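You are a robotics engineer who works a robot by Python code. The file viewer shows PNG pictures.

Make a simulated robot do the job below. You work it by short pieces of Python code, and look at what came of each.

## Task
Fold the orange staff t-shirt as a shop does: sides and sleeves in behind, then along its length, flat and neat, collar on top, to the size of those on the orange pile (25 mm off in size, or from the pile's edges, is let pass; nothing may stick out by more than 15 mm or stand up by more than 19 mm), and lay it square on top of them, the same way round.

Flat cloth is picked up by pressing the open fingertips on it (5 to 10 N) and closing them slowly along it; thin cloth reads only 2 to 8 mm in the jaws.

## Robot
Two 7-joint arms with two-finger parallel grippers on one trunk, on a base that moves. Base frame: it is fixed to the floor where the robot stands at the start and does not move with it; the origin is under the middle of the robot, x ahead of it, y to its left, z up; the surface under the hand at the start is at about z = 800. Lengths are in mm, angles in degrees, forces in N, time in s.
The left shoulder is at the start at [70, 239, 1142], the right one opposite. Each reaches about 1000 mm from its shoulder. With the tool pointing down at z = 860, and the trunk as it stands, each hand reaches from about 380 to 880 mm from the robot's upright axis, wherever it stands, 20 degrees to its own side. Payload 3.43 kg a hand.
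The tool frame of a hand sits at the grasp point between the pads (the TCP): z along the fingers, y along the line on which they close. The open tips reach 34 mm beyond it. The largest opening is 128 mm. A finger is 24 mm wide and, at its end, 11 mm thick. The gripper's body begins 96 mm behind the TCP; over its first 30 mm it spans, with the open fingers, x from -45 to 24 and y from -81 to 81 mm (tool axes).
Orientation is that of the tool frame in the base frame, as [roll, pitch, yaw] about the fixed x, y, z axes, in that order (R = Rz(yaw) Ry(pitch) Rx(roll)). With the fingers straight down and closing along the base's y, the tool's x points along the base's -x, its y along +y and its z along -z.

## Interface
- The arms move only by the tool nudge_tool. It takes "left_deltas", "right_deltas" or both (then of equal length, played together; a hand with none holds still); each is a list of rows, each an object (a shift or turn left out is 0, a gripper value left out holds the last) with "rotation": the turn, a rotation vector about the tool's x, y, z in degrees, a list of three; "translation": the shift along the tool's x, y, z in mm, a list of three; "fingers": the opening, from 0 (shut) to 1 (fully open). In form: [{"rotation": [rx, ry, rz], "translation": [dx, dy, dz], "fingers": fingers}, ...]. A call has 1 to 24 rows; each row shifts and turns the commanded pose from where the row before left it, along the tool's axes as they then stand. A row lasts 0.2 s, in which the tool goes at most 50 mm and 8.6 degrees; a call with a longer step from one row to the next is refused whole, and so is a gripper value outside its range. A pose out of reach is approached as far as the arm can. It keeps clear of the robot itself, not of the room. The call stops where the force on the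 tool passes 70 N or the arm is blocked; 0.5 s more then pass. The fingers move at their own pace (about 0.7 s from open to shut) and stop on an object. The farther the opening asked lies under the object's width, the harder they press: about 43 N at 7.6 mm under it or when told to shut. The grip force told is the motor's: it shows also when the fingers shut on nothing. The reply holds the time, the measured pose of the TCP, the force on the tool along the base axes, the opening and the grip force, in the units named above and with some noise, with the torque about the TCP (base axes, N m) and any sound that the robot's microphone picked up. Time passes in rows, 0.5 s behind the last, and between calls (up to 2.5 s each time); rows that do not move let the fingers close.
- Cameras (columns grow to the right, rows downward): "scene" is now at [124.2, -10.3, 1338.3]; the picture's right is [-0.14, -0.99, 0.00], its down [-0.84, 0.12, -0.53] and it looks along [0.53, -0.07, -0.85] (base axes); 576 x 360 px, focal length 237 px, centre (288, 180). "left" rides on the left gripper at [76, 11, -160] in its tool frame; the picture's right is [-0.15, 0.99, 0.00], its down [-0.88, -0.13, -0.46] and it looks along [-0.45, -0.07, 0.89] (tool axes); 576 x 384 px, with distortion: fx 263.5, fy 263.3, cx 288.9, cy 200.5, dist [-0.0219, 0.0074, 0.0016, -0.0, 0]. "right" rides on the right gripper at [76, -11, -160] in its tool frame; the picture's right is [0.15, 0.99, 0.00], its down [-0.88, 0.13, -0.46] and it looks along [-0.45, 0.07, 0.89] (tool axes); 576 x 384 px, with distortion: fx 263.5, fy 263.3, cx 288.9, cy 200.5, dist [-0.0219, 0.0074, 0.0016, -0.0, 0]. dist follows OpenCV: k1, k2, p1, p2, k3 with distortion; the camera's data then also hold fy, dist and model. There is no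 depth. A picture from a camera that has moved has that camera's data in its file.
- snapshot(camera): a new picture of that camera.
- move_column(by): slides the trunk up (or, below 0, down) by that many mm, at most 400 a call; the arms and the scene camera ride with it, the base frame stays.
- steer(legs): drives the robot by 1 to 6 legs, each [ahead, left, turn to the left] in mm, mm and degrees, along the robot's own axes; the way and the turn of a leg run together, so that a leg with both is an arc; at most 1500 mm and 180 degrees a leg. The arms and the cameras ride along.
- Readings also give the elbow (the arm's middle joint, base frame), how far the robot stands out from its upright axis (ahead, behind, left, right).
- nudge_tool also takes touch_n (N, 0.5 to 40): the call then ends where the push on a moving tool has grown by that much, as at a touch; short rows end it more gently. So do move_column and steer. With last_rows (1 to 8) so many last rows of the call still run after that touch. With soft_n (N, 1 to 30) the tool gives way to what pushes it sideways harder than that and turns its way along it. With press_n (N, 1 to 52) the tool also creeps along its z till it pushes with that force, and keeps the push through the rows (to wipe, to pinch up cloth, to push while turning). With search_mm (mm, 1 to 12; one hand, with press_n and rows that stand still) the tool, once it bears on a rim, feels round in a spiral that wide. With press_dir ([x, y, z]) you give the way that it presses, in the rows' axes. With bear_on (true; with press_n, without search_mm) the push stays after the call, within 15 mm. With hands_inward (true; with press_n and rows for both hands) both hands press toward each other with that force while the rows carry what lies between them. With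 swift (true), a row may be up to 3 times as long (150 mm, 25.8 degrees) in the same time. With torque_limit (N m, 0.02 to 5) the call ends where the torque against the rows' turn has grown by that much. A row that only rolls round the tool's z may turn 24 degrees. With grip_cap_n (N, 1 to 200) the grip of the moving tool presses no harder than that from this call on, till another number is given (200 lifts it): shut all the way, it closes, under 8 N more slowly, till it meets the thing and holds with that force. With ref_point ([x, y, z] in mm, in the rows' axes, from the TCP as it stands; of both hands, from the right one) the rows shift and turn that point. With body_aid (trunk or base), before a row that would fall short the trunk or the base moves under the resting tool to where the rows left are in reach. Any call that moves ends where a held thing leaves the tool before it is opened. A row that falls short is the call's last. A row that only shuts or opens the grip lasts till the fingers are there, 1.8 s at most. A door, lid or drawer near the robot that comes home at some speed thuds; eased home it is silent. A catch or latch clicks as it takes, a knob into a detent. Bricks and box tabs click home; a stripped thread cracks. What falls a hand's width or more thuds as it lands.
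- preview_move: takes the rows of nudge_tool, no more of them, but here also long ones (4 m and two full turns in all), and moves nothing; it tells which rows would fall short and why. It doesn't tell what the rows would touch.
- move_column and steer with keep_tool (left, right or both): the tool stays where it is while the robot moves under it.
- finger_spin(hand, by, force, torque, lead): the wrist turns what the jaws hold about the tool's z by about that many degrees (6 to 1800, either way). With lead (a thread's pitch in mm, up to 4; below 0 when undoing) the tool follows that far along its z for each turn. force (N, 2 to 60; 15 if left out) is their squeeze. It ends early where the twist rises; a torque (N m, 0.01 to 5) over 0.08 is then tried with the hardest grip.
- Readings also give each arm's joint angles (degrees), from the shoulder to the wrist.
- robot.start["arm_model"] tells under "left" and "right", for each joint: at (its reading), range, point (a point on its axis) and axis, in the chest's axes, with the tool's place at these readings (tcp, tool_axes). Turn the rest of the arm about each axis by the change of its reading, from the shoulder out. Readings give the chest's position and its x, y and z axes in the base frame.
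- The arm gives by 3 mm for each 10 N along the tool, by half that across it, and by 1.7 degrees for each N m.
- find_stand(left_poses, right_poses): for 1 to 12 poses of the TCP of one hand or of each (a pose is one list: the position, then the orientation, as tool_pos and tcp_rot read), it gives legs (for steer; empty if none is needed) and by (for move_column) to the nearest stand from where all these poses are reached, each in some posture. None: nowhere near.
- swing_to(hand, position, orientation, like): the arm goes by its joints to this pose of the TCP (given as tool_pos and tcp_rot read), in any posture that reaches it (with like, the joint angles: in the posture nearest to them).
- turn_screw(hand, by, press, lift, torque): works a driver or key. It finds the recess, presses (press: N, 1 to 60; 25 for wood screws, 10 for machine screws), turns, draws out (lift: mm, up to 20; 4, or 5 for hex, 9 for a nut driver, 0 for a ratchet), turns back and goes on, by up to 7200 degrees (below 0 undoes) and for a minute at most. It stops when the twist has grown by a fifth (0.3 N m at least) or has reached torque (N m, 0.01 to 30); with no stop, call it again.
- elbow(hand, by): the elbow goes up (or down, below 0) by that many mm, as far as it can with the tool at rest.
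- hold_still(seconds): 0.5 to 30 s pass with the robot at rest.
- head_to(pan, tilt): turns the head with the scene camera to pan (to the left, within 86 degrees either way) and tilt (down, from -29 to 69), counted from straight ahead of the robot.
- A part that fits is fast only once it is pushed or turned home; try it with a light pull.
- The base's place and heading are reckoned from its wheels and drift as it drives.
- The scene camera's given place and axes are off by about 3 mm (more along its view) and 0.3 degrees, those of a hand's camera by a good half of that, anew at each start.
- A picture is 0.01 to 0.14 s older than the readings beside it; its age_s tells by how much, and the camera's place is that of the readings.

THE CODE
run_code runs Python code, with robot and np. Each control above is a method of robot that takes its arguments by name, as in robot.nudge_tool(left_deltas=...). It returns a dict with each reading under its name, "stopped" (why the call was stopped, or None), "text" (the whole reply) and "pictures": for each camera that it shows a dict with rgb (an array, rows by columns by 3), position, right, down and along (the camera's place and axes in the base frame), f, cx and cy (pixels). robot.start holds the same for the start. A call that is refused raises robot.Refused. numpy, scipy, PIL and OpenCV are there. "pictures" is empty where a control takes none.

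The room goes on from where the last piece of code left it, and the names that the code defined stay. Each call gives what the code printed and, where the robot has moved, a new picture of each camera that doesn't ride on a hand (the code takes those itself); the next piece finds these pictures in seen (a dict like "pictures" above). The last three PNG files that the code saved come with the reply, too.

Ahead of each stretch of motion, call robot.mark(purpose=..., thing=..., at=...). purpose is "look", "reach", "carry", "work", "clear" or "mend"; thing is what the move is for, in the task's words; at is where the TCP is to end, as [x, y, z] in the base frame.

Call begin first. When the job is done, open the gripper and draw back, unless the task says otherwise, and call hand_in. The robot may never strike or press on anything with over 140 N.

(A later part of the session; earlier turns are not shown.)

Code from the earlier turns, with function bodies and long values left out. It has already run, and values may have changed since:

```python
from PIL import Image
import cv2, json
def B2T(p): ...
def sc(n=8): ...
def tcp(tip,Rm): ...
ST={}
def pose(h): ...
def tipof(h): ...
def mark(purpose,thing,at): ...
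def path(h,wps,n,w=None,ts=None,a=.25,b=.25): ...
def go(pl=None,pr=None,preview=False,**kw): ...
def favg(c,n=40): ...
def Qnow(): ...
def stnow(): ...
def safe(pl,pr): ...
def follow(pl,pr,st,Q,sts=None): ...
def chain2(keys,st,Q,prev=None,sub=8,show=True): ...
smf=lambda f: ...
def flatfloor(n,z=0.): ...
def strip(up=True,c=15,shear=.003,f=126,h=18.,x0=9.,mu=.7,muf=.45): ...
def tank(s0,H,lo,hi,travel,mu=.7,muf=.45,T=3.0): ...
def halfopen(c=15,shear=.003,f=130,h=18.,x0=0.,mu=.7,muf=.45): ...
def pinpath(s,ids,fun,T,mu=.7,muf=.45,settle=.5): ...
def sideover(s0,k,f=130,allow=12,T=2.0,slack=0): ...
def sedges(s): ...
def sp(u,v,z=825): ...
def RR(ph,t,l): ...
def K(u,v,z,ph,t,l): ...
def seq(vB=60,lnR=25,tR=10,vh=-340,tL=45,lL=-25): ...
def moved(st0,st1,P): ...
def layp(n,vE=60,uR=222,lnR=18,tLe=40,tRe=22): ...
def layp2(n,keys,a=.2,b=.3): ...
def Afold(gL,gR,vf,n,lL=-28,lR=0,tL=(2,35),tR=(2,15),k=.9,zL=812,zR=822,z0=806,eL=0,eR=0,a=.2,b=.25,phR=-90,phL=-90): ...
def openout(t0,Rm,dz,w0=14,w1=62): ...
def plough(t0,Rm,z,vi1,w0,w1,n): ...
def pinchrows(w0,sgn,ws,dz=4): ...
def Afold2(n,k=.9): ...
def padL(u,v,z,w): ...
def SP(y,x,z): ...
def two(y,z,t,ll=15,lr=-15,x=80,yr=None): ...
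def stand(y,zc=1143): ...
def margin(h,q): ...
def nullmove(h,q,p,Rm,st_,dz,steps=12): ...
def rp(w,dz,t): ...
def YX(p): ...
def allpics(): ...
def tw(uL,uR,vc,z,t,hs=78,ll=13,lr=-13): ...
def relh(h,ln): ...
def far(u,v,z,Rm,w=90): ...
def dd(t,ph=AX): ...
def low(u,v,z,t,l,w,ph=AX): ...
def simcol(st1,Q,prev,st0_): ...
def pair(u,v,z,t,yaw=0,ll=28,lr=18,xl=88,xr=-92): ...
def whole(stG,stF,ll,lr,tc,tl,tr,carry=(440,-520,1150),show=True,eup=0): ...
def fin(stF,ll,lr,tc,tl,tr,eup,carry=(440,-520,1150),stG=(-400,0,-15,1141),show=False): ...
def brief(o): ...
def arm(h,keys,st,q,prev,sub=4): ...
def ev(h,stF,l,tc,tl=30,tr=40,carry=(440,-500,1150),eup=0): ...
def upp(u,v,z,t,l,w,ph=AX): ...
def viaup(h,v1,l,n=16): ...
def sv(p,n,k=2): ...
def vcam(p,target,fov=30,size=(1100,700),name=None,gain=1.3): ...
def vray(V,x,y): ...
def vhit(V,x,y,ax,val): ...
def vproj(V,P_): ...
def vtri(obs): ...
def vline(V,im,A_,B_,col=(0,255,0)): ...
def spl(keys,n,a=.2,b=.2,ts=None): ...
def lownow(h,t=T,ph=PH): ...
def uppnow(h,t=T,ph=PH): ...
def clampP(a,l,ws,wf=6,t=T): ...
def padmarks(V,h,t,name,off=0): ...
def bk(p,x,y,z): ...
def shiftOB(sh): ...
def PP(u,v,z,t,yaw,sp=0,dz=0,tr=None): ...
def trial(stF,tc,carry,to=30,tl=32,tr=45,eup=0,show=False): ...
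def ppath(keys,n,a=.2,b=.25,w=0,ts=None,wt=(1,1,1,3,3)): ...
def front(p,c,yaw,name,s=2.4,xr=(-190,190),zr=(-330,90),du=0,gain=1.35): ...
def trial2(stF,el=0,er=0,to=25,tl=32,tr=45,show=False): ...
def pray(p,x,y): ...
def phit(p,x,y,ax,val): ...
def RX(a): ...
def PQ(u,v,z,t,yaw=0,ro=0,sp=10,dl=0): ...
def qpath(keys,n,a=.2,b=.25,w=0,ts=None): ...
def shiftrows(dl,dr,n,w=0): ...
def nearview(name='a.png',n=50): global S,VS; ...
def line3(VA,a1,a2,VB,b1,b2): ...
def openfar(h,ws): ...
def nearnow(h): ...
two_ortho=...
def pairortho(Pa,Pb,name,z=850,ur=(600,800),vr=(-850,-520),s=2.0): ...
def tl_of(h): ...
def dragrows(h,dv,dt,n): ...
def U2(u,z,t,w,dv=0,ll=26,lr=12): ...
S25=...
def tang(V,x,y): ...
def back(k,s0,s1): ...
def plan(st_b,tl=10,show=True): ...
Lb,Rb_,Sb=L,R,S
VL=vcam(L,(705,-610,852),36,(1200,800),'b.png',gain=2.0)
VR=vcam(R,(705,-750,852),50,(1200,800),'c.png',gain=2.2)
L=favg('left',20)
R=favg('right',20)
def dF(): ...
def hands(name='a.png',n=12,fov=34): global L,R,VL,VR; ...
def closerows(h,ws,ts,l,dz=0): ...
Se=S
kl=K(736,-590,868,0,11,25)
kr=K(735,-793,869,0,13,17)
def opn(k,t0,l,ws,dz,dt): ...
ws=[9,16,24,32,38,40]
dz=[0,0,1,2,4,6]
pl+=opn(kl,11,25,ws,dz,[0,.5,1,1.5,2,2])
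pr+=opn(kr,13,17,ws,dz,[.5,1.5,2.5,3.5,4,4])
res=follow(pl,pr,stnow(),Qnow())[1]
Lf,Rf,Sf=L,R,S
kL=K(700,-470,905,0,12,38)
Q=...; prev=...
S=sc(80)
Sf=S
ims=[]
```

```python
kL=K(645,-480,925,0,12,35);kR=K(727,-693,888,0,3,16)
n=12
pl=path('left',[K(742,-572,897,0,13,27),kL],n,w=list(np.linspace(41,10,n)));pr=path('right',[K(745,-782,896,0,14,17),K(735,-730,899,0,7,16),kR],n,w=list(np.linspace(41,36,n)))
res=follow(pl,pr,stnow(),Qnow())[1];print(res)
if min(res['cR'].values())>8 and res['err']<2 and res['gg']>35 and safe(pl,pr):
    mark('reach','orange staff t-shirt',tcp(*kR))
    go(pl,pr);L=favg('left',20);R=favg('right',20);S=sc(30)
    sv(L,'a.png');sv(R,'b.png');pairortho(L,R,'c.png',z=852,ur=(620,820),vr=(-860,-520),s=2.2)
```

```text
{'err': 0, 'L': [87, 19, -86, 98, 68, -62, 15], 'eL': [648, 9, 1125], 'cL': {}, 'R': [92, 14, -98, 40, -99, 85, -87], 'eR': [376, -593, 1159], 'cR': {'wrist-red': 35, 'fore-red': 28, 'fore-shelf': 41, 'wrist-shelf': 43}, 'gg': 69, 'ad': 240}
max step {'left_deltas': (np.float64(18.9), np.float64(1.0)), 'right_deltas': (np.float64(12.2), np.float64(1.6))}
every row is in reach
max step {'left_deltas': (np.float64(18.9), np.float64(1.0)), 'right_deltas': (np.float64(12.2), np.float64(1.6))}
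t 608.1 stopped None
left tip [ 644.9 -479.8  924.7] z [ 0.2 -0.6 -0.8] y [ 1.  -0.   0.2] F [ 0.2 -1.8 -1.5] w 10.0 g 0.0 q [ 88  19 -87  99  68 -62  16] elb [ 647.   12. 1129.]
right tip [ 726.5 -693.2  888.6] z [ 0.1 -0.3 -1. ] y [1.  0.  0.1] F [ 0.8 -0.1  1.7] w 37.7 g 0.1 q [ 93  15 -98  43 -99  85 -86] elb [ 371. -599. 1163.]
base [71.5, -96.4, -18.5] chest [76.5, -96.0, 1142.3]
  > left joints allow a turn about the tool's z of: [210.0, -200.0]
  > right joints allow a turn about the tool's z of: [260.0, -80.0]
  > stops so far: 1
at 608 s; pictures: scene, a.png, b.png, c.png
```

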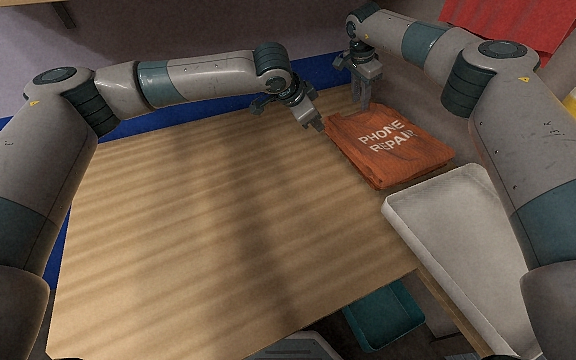

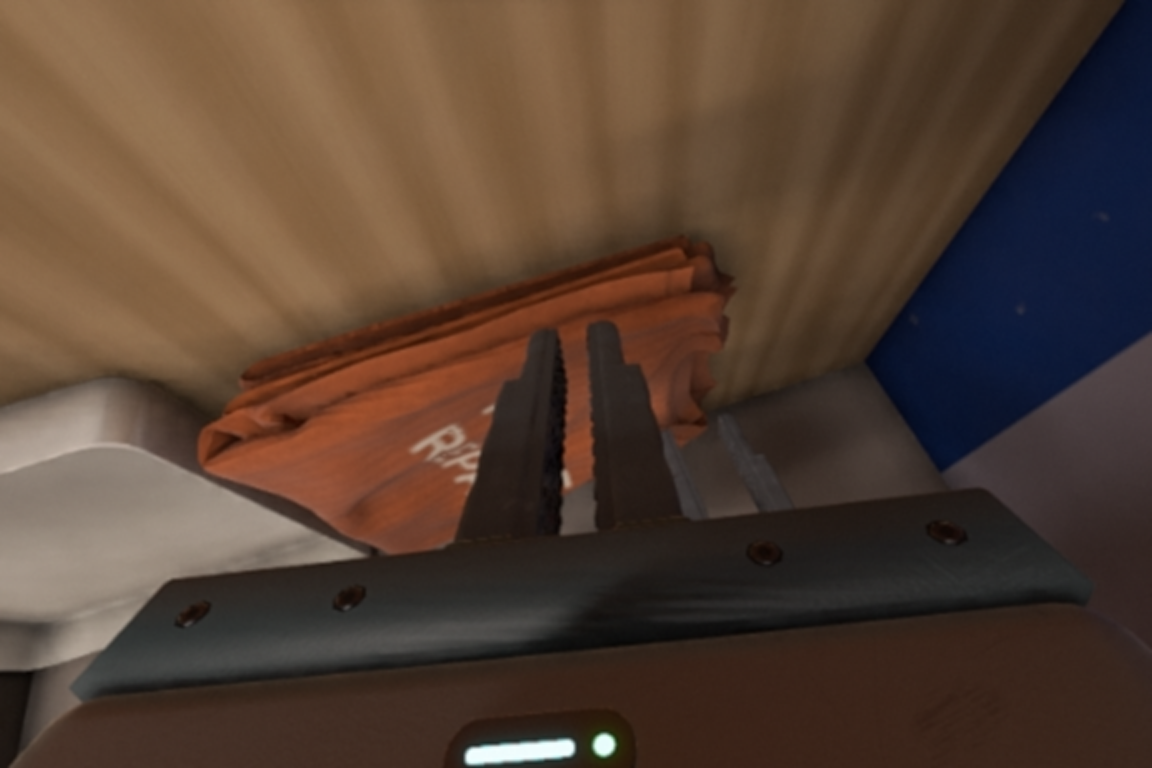

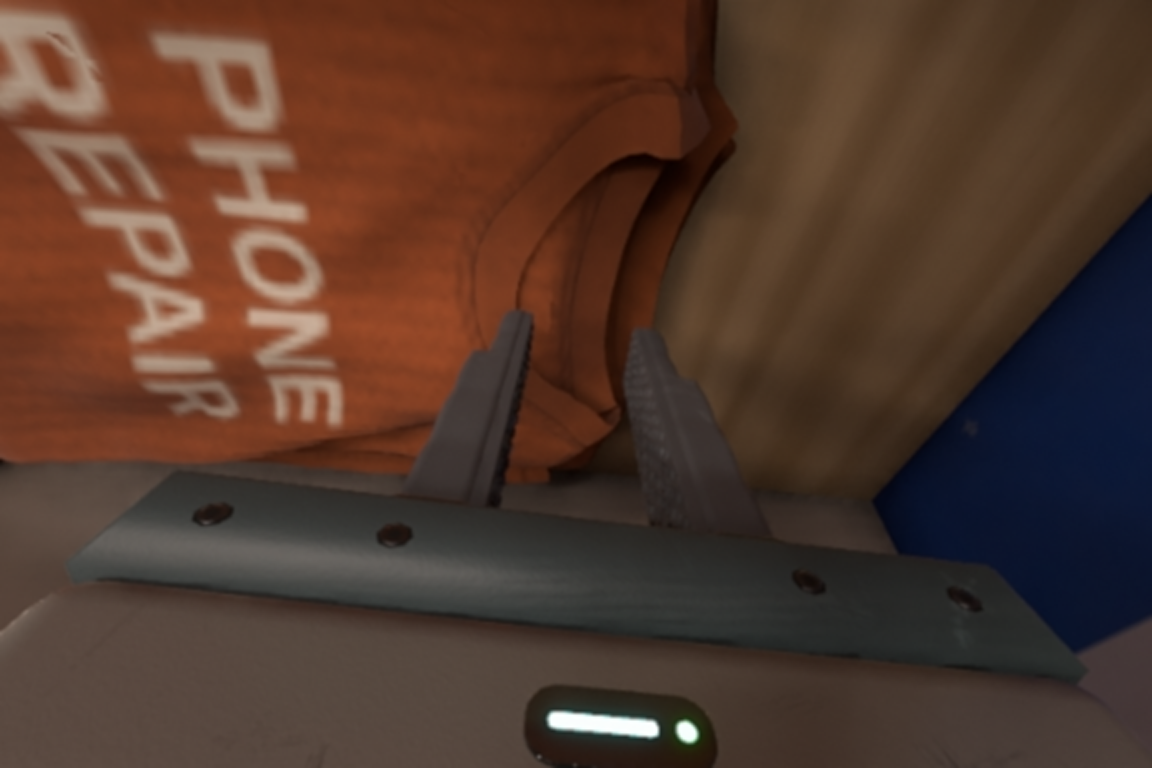

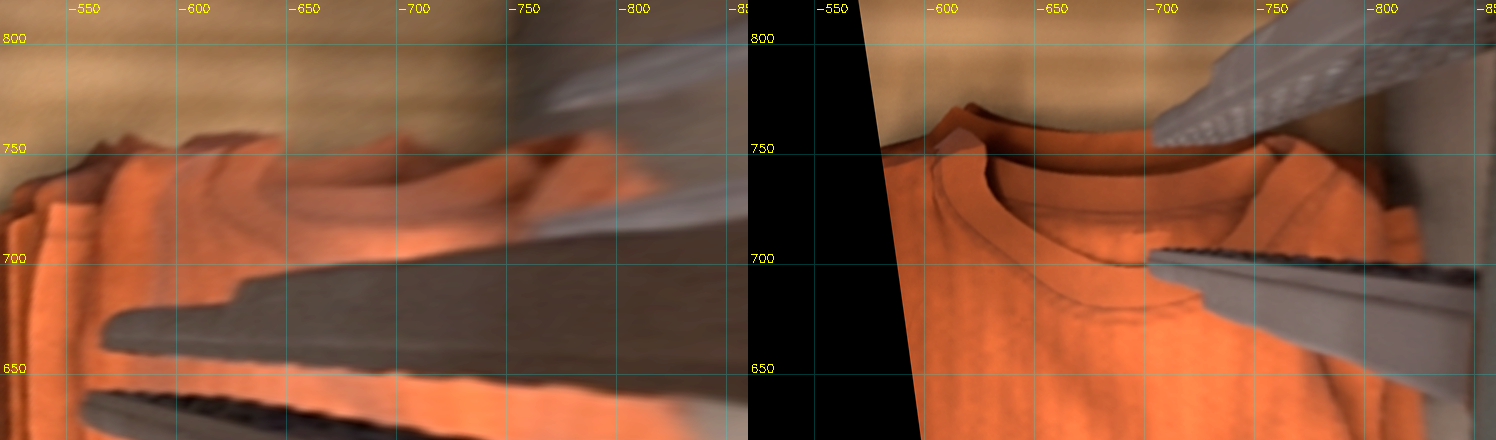

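```python
Lg,Rg,Sg=L,R,S
F0={h:B2T(ST[h+'_contact_force']) for h in('left','right')}
g=low(714,-695,847,1.5,17,34,0)
n=7
pr=path('right',[(g[0]+[0,1,14],g[1]),g[:2]],n,w=34,a=.25,b=.5);pr+=[pr[-1]]*2
Lh=(tipof('left'),pose('left')[1])
res=follow([Lh]*len(pr),pr,stnow(),Qnow())[1];print(res)
def both(tg,name='a.png',fl=22,fr=36):
    global L,R,VL,VR
    L=favg('left',20);R=favg('right',12)
    VL=vcam(L,tg,fl,(800,700),gain=2.1);VR=vcam(R,tg,fr,(800,700),gain=2.4)
    Image.fromarray(np.hstack([VL['im'],VR['im']])).save(name)
if res['err']<2 and safe(None,pr):
    mark('reach','orange staff t-shirt',tcp(*g[:2]))
    go(None,pr);print(dF(),nearnow('right').round(1));both((732,-693,850))
```

```text
{'err': 0, 'L': [87, 19, -87, 98, 68, -61, 15], 'eL': [648, 10, 1127], 'cL': {}, 'R': [89, 10, -99, 34, -100, 83, -90], 'eR': [390, -572, 1134], 'cR': {}, 'gg': 84, 'ad': 273}
max step {'right_deltas': (np.float64(8.2), np.float64(0.6))}
every row is in reach
max step {'right_deltas': (np.float64(8.2), np.float64(0.6))}
t 610.0 stopped None
left tip [ 645.  -479.6  924.8] z [ 0.2 -0.6 -0.8] y [ 1.  -0.   0.2] F [ 0.7 -1.9 -0.7] w 10.0 g 0.0 q [ 88  19 -87  99  68 -62  16] elb [ 647.   12. 1129.]
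right tip [ 731.9 -694.9  847.7] z [ 0.  -0.3 -1. ] y [1. 0. 0.] F [0.2 0.8 2.3] w 33.7 g 0.1 q [  90   12  -99   36 -100   83  -88] elb [ 385. -577. 1138.]
base [71.5, -96.4, -18.5] chest [76.6, -95.7, 1142.3]
  > right joints allow a turn about the tool's z of: [260.0, -80.0]
  > stops so far: 1
{'left': [0.5, -0.2, 0.5], 'right': [-0.6, 0.9, 0.5]} [ 715.  -694.9  847.3]
at 610 s; pictures: scene, a.png
```

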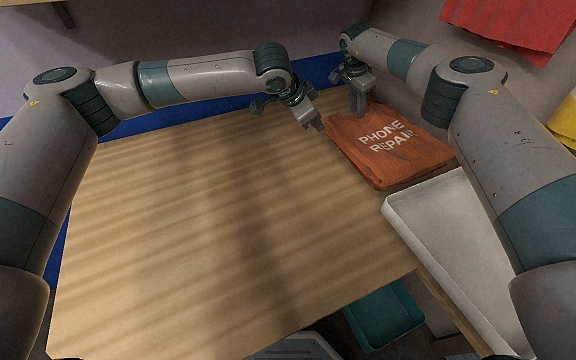

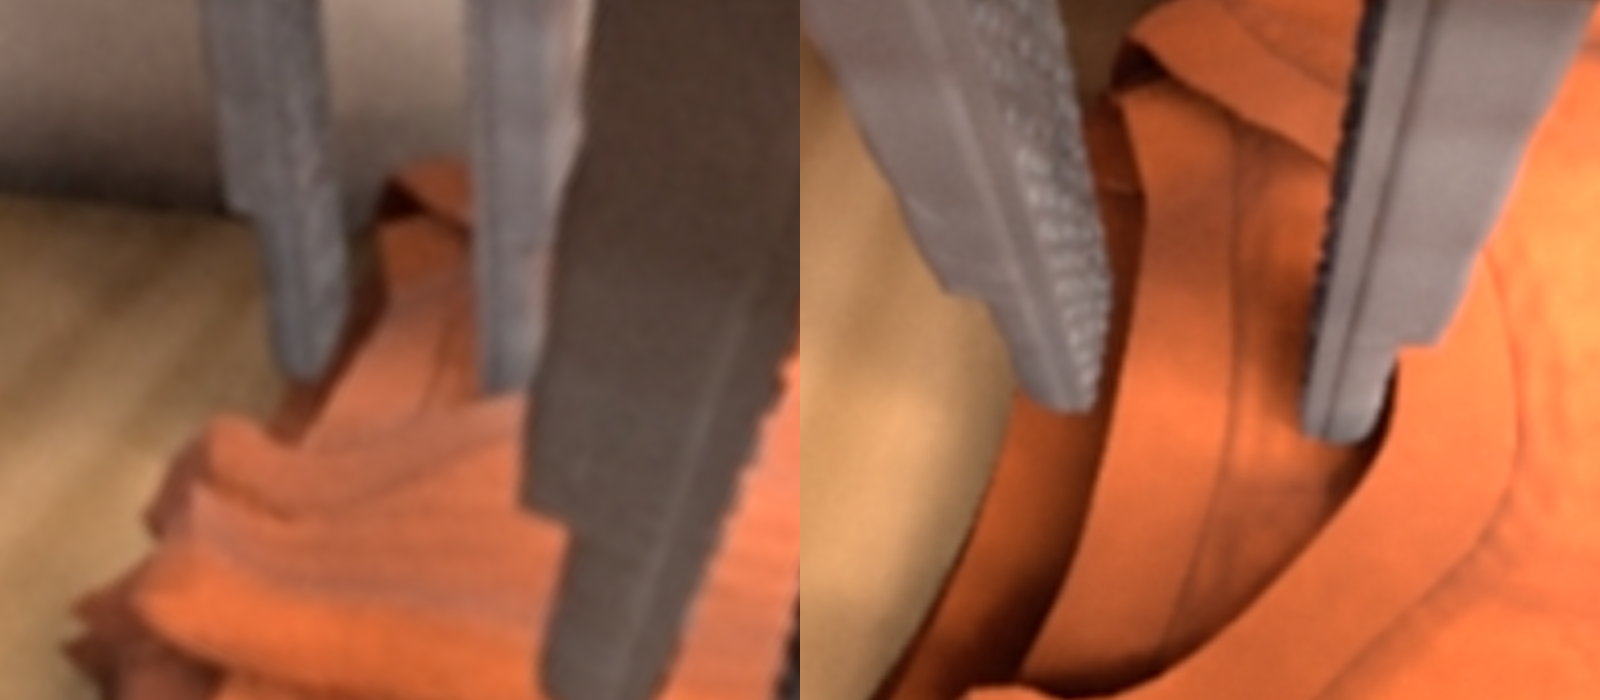

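```python
_,pr=shiftrows([0,0,0],[0,0,-6],3,w=None);pr+=[pr[-1]]*2
mark('reach','orange staff t-shirt',tcp(*pr[-1][:2]))
go(None,pr);print(dF(),nearnow('right').round(1));both((732,-693,850))
```

```text
max step {'right_deltas': (np.float64(2.5), np.float64(0.0))}
t 611.1 stopped None
left tip [ 644.7 -479.2  925.1] z [ 0.2 -0.6 -0.8] y [ 1.  -0.   0.2] F [ 0.5 -2.6 -1.5] w 10.0 g 0.0 q [ 88  19 -87  99  68 -62  16] elb [ 647.   12. 1129.]
right tip [ 731.9 -694.8  845.3] z [ 0.  -0.3 -1. ] y [1. 0. 0.] F [0.5 1.2 9.2] w 33.7 g 0.0 q [  90   11  -99   36 -100   83  -89] elb [ 386. -574. 1135.]
base [71.5, -96.4, -18.5] chest [75.7, -95.2, 1142.5]
  > right joints allow a turn about the tool's z of: [260.0, -80.0]
  > stops so far: 1
{'left': [0.3, -0.6, 0.6], 'right': [-0.2, 1.2, 6.8]} [ 715.1 -694.8  844.9]
at 611 s; pictures: scene, a.png
```

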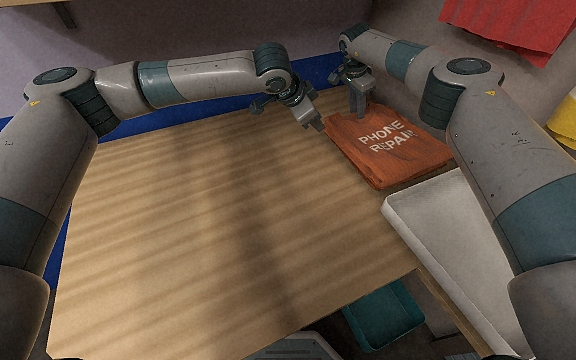

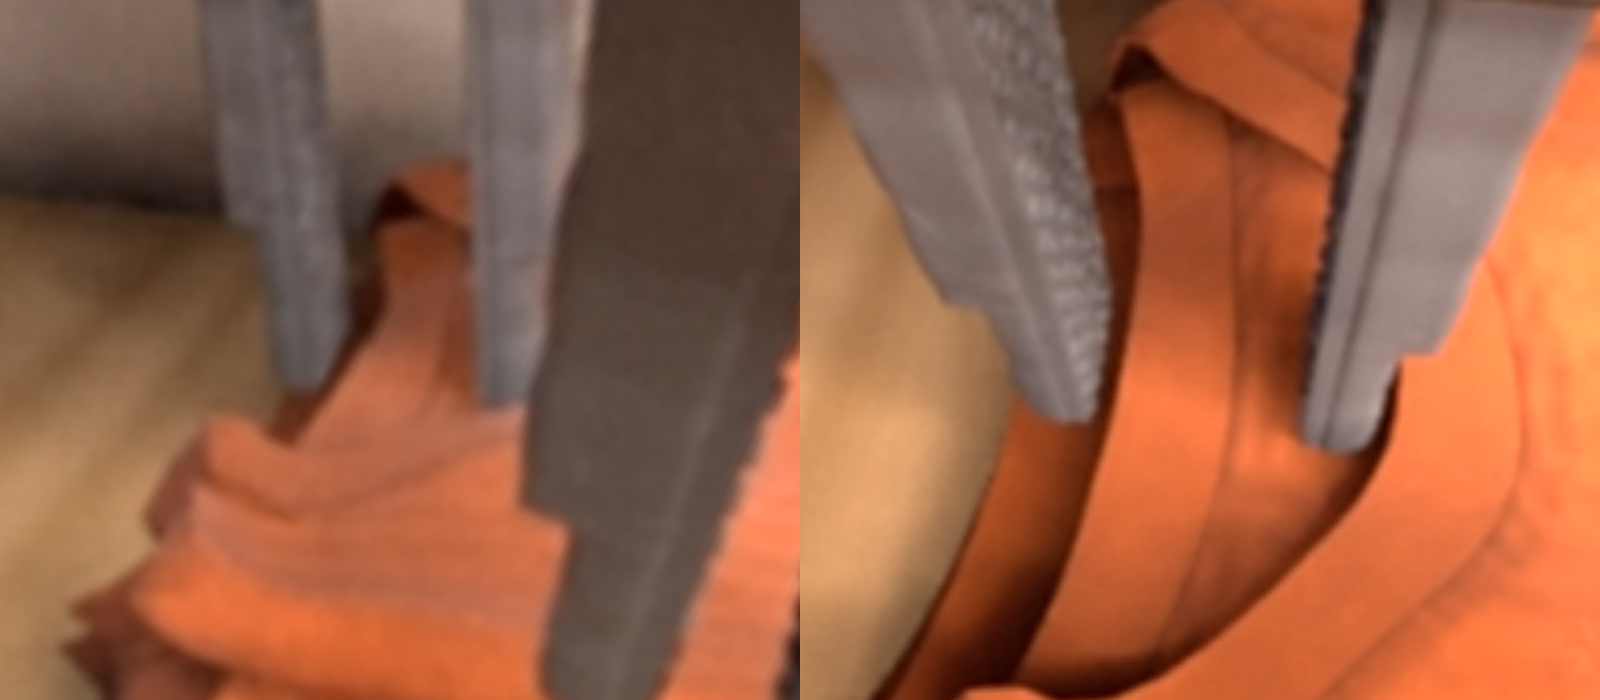

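```python
ST.pop('left_mean force',None);ST.pop('right_mean force',None)
ws=[30,26,23,20,17,17];ts=[0,0,2,5,8,8]
pr=closerows('right',ws,ts,17,.8)
print(pr[-1][1][:,2].round(2))
mark('reach','orange staff t-shirt',tcp(*pr[-1][:2]))
go(None,pr);print(dF(),nearnow('right').round(1));both((732,-693,850))
```

```text
[ 0.2 -0.3 -0.9]
max step {'right_deltas': (np.float64(3.3), np.float64(3.0))}
t 612.7 stopped None
left tip [ 644.8 -479.2  925. ] z [ 0.2 -0.6 -0.8] y [ 1.  -0.   0.2] F [ 0.6 -2.2 -2. ] w 10.0 g 0.0 q [ 88  19 -87  99  68 -62  16] elb [ 647.   12. 1129.]
right tip [ 724.5 -694.9  847.4] z [ 0.2 -0.3 -0.9] y [ 1.  -0.   0.2] F [ 2.3  2.  10.4] w 15.5 g 0.2 q [  91   22  -99   56 -104   77  -76] elb [ 340. -637. 1142.]
base [71.6, -96.4, -18.5] chest [75.7, -95.3, 1142.5]
  > right joints allow a turn about the tool's z of: [250.0, -90.0]
  > stops so far: 1
{'left': [0.4, -0.3, -0.5], 'right': [1.6, 2.1, 8.7]} [ 716.9 -694.9  846.1]
at 613 s; pictures: scene, a.png
```

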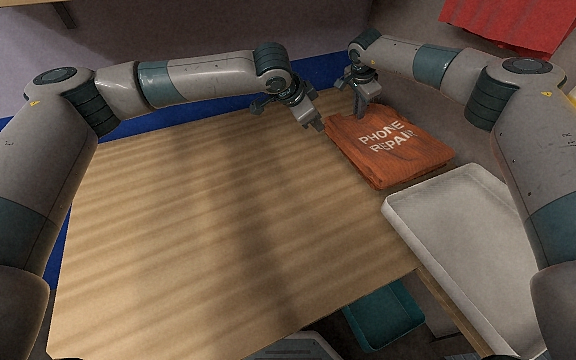

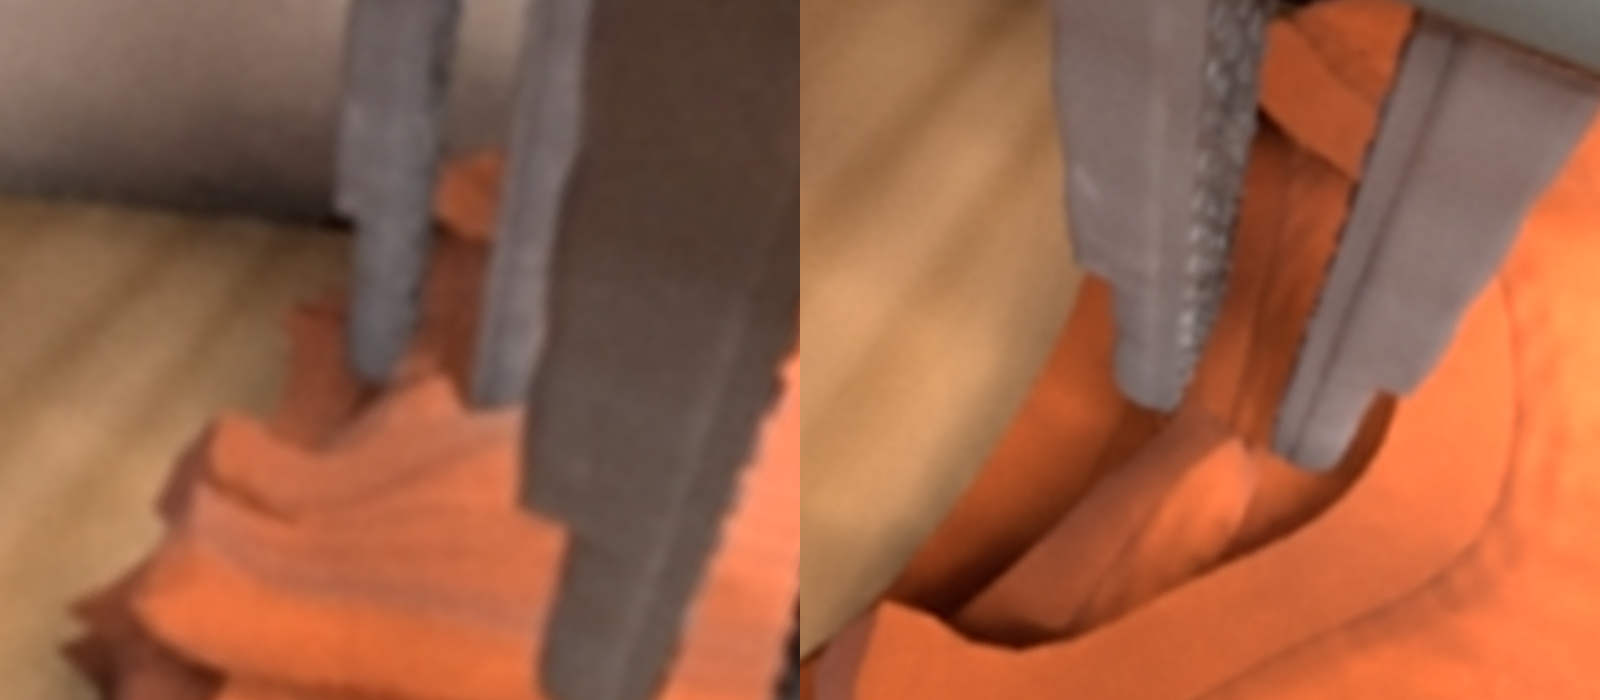

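```python
ws=[12,9,7,7];ts=[1,2,2,2]
pr=closerows('right',ws,ts,17,2.2);pr+=[(pr[-1][0],pr[-1][1],0)]*2
mark('reach','orange staff t-shirt',tcp(*pr[-1][:2]))
go(None,pr);print(dF(),nearnow('right').round(1));both((728,-693,850))
```

```text
max step {'right_deltas': (np.float64(2.3), np.float64(1.0))}
t 614.5 stopped None
left tip [ 644.6 -479.7  925.2] z [ 0.2 -0.6 -0.8] y [ 1.  -0.   0.2] F [-0.1 -1.9 -1.5] w 10.0 g 0.2 q [ 88  19 -87  99  68 -62  16] elb [ 647.   12. 1129.]
right tip [ 719.2 -694.7  847.1] z [ 0.2 -0.3 -0.9] y [1.  0.  0.2] F [1.6 1.1 6.5] w 1.5 g 33.0 q [  91   24  -99   61 -105   76  -73] elb [ 329. -648. 1143.]
base [71.5, -96.4, -18.5] chest [75.9, -95.7, 1142.4]
  > right joints allow a turn about the tool's z of: [250.0, -100.0]
  > stops so far: 1
{'left': [0.2, -0.2, 0.3], 'right': [0.9, 1.6, 4.9]} [ 718.5 -694.7  846.9]
at 615 s; pictures: scene, a.png
```

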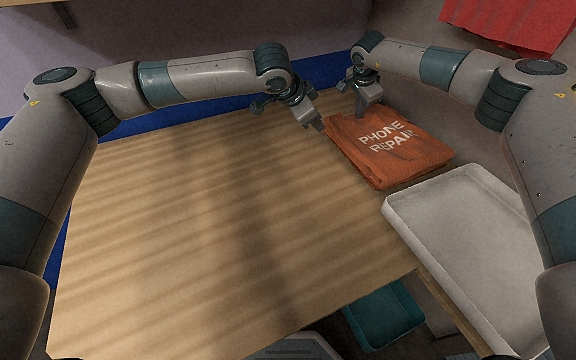

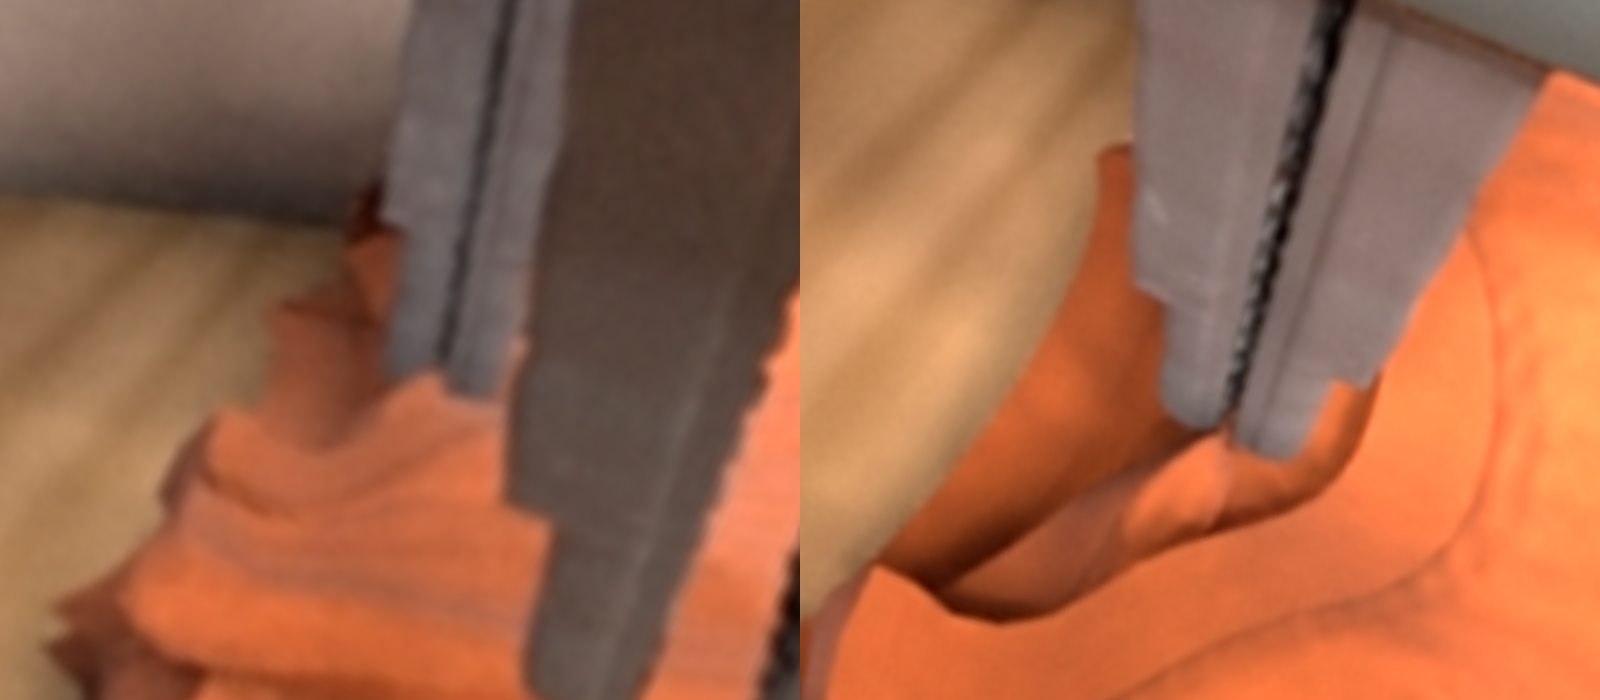

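```python
kR=K(744,-694,858,0,13,17)
pr=path('right',[K(722,-695,856,0,12,17),kR],7,w=None)
Lh=(tipof('left'),pose('left')[1])
res=follow([Lh]*len(pr),pr,stnow(),Qnow())[1];print(res)
if res['err']<2 and safe(None,pr):
    mark('work','orange staff t-shirt',tcp(*kR))
    go(None,pr);both((745,-693,850),fl=30,fr=60);S=sc(30);two_ortho(Sg,S,'b.png')
    Image.fromarray(np.vstack([cv2.resize(p['rgb'][100:290,80:400],None,fx=3.5,fy=3.5,interpolation=cv2.INTER_CUBIC) for p in(Lg,L)])).save('c.png')
```

```text
{'err': 0, 'L': [87, 19, -87, 98, 68, -61, 15], 'eL': [648, 10, 1127], 'cL': {}, 'R': [90, 20, -98, 53, -104, 74, -77], 'eR': [350, -629, 1142], 'cR': {}, 'gg': 71, 'ad': 295}
max step {'right_deltas': (np.float64(6.8), np.float64(0.3))}
every row is in reach
max step {'right_deltas': (np.float64(6.8), np.float64(0.3))}
t 617.2 stopped None
left tip [ 644.7 -479.8  925. ] z [ 0.2 -0.6 -0.8] y [ 1.  -0.   0.2] F [ 0.8 -2.6 -0.7] w 10.0 g 0.0 q [ 88  19 -87  99  68 -62  16] elb [ 647.   12. 1129.]
right tip [ 744.1 -695.1  855.9] z [ 0.2 -0.3 -0.9] y [ 1.  -0.   0.2] F [-0.9  1.4  1.6] w 1.5 g 32.8 q [  91   20  -98   54 -104   75  -76] elb [ 346. -630. 1144.]
base [71.5, -96.4, -18.5] chest [76.4, -96.0, 1142.3]
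  > right joints allow a turn about the tool's z of: [250.0, -90.0]
  > stops so far: 1
at 617 s; pictures: scene, a.png, b.png, c.png
```

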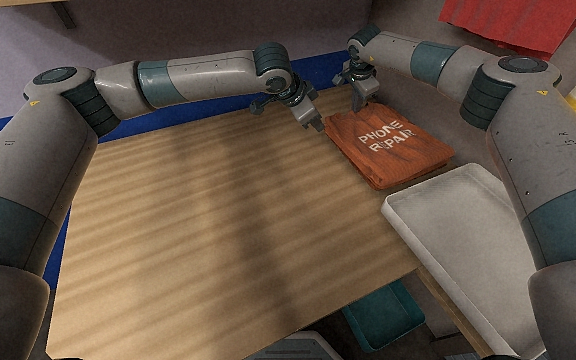

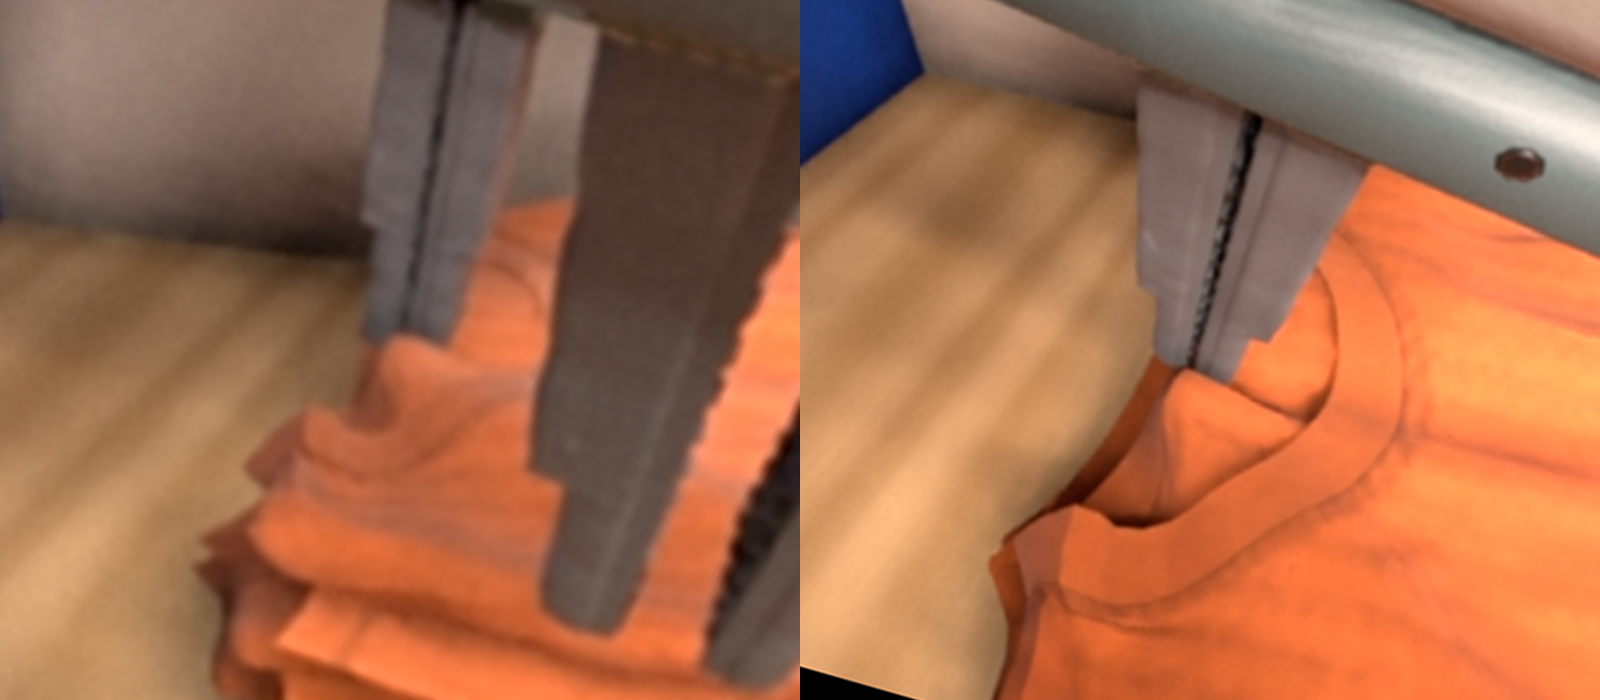

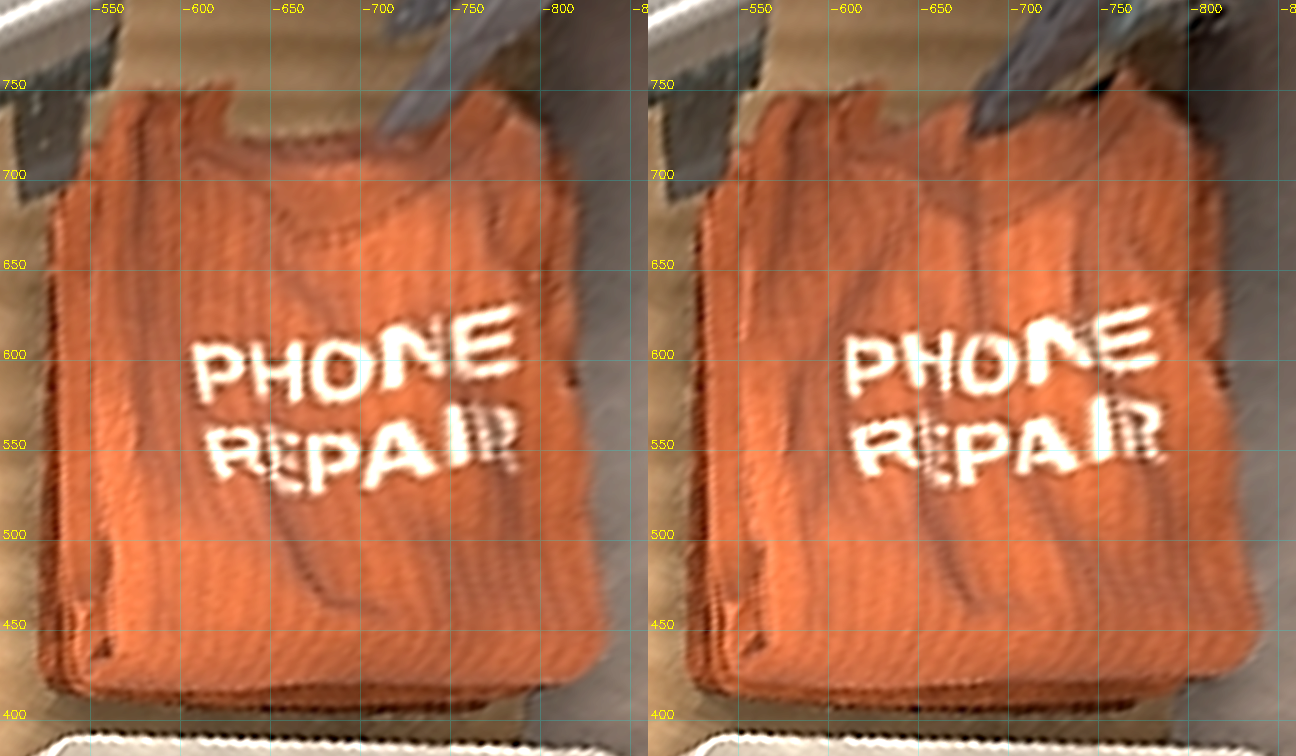

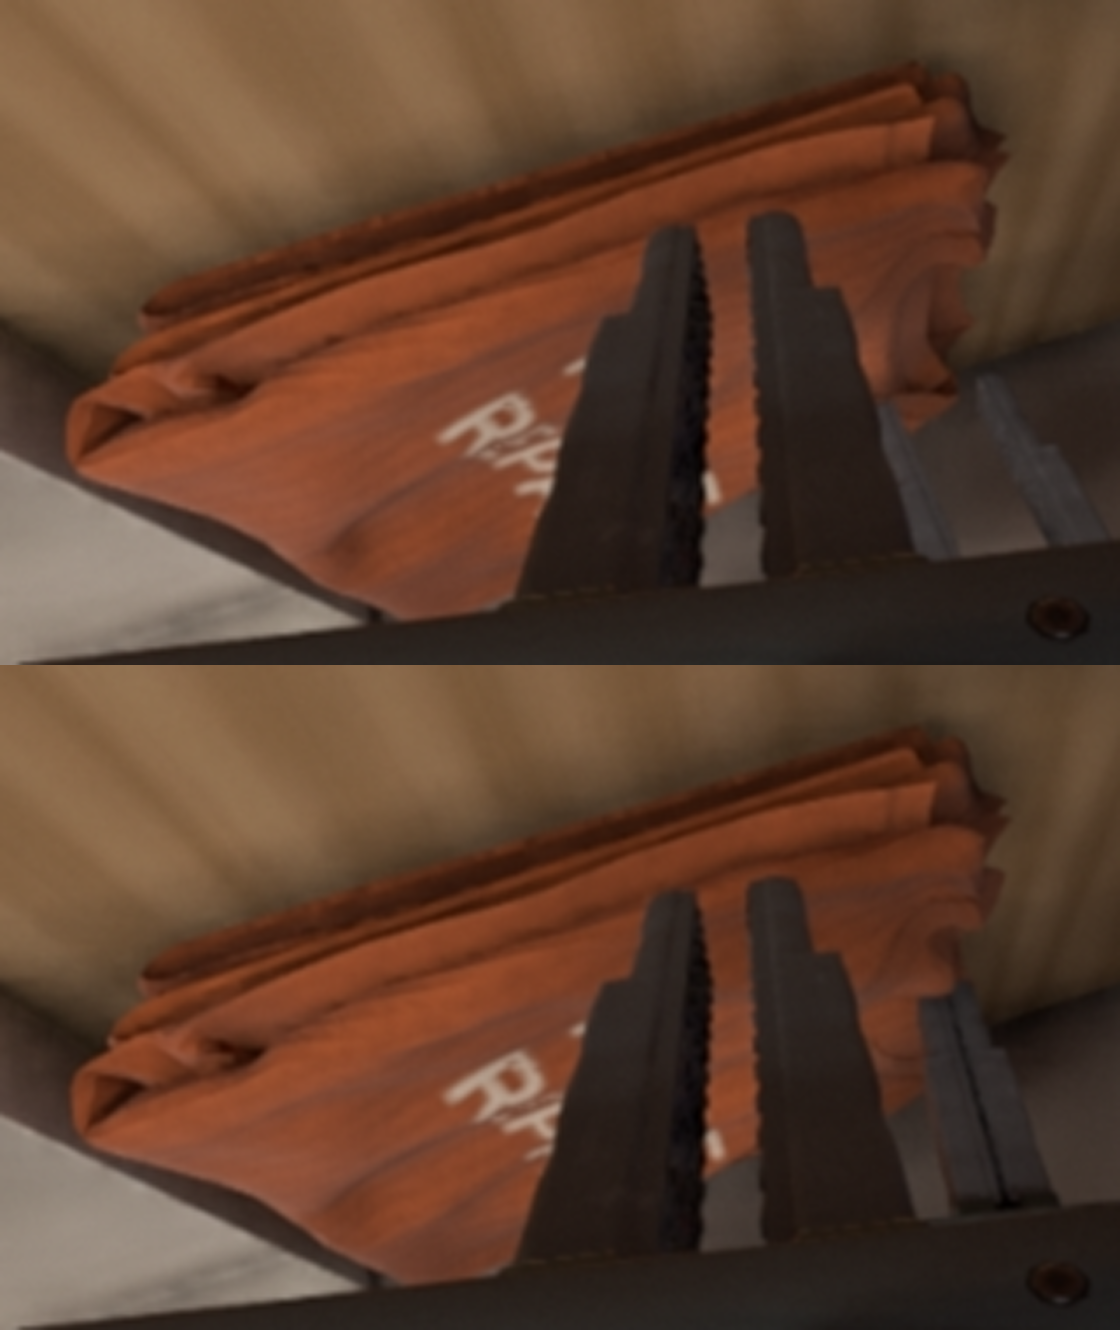

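```python
Lh2,Sh2=L,S
kR=K(762,-693,856,0,15,17)
pr=path('right',[kR],6,w=None)
res=follow([Lh]*len(pr),pr,stnow(),Qnow())[1];print(res)
if res['err']<2 and safe(None,pr):
    mark('work','orange staff t-shirt',tcp(*kR))
    go(None,pr);both((750,-693,850),fl=30,fr=60);S=sc(30);two_ortho(Sh2,S,'b.png')
    pairortho(L,R,'c.png',z=852,ur=(620,820),vr=(-860,-520),s=2.2)
```

```text
{'err': 0, 'L': [87, 19, -87, 98, 68, -61, 15], 'eL': [648, 10, 1127], 'cL': {}, 'R': [90, 18, -98, 49, -105, 72, -77], 'eR': [359, -618, 1137], 'cR': {}, 'gg': 78, 'ad': 292}
max step {'right_deltas': (np.float64(3.4), np.float64(0.4))}
every row is in reach
max step {'right_deltas': (np.float64(3.4), np.float64(0.4))}
t 618.9 stopped None
left tip [ 644.7 -479.8  925. ] z [ 0.2 -0.6 -0.8] y [ 1.  -0.   0.2] F [ 0.5 -2.  -1.6] w 10.0 g 0.0 q [ 88  19 -87  99  68 -62  16] elb [ 647.   12. 1129.]
right tip [ 762.1 -692.8  856.2] z [ 0.2 -0.3 -0.9] y [1.  0.  0.3] F [-0.8  1.6  2.2] w 1.5 g 33.2 q [  90   19  -98   52 -105   72  -77] elb [ 353. -622. 1140.]
base [71.5, -96.4, -18.5] chest [76.4, -95.9, 1142.3]
  > right joints allow a turn about the tool's z of: [250.0, -90.0]
  > stops so far: 1
at 619 s; pictures: scene, a.png, b.png, c.png
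```

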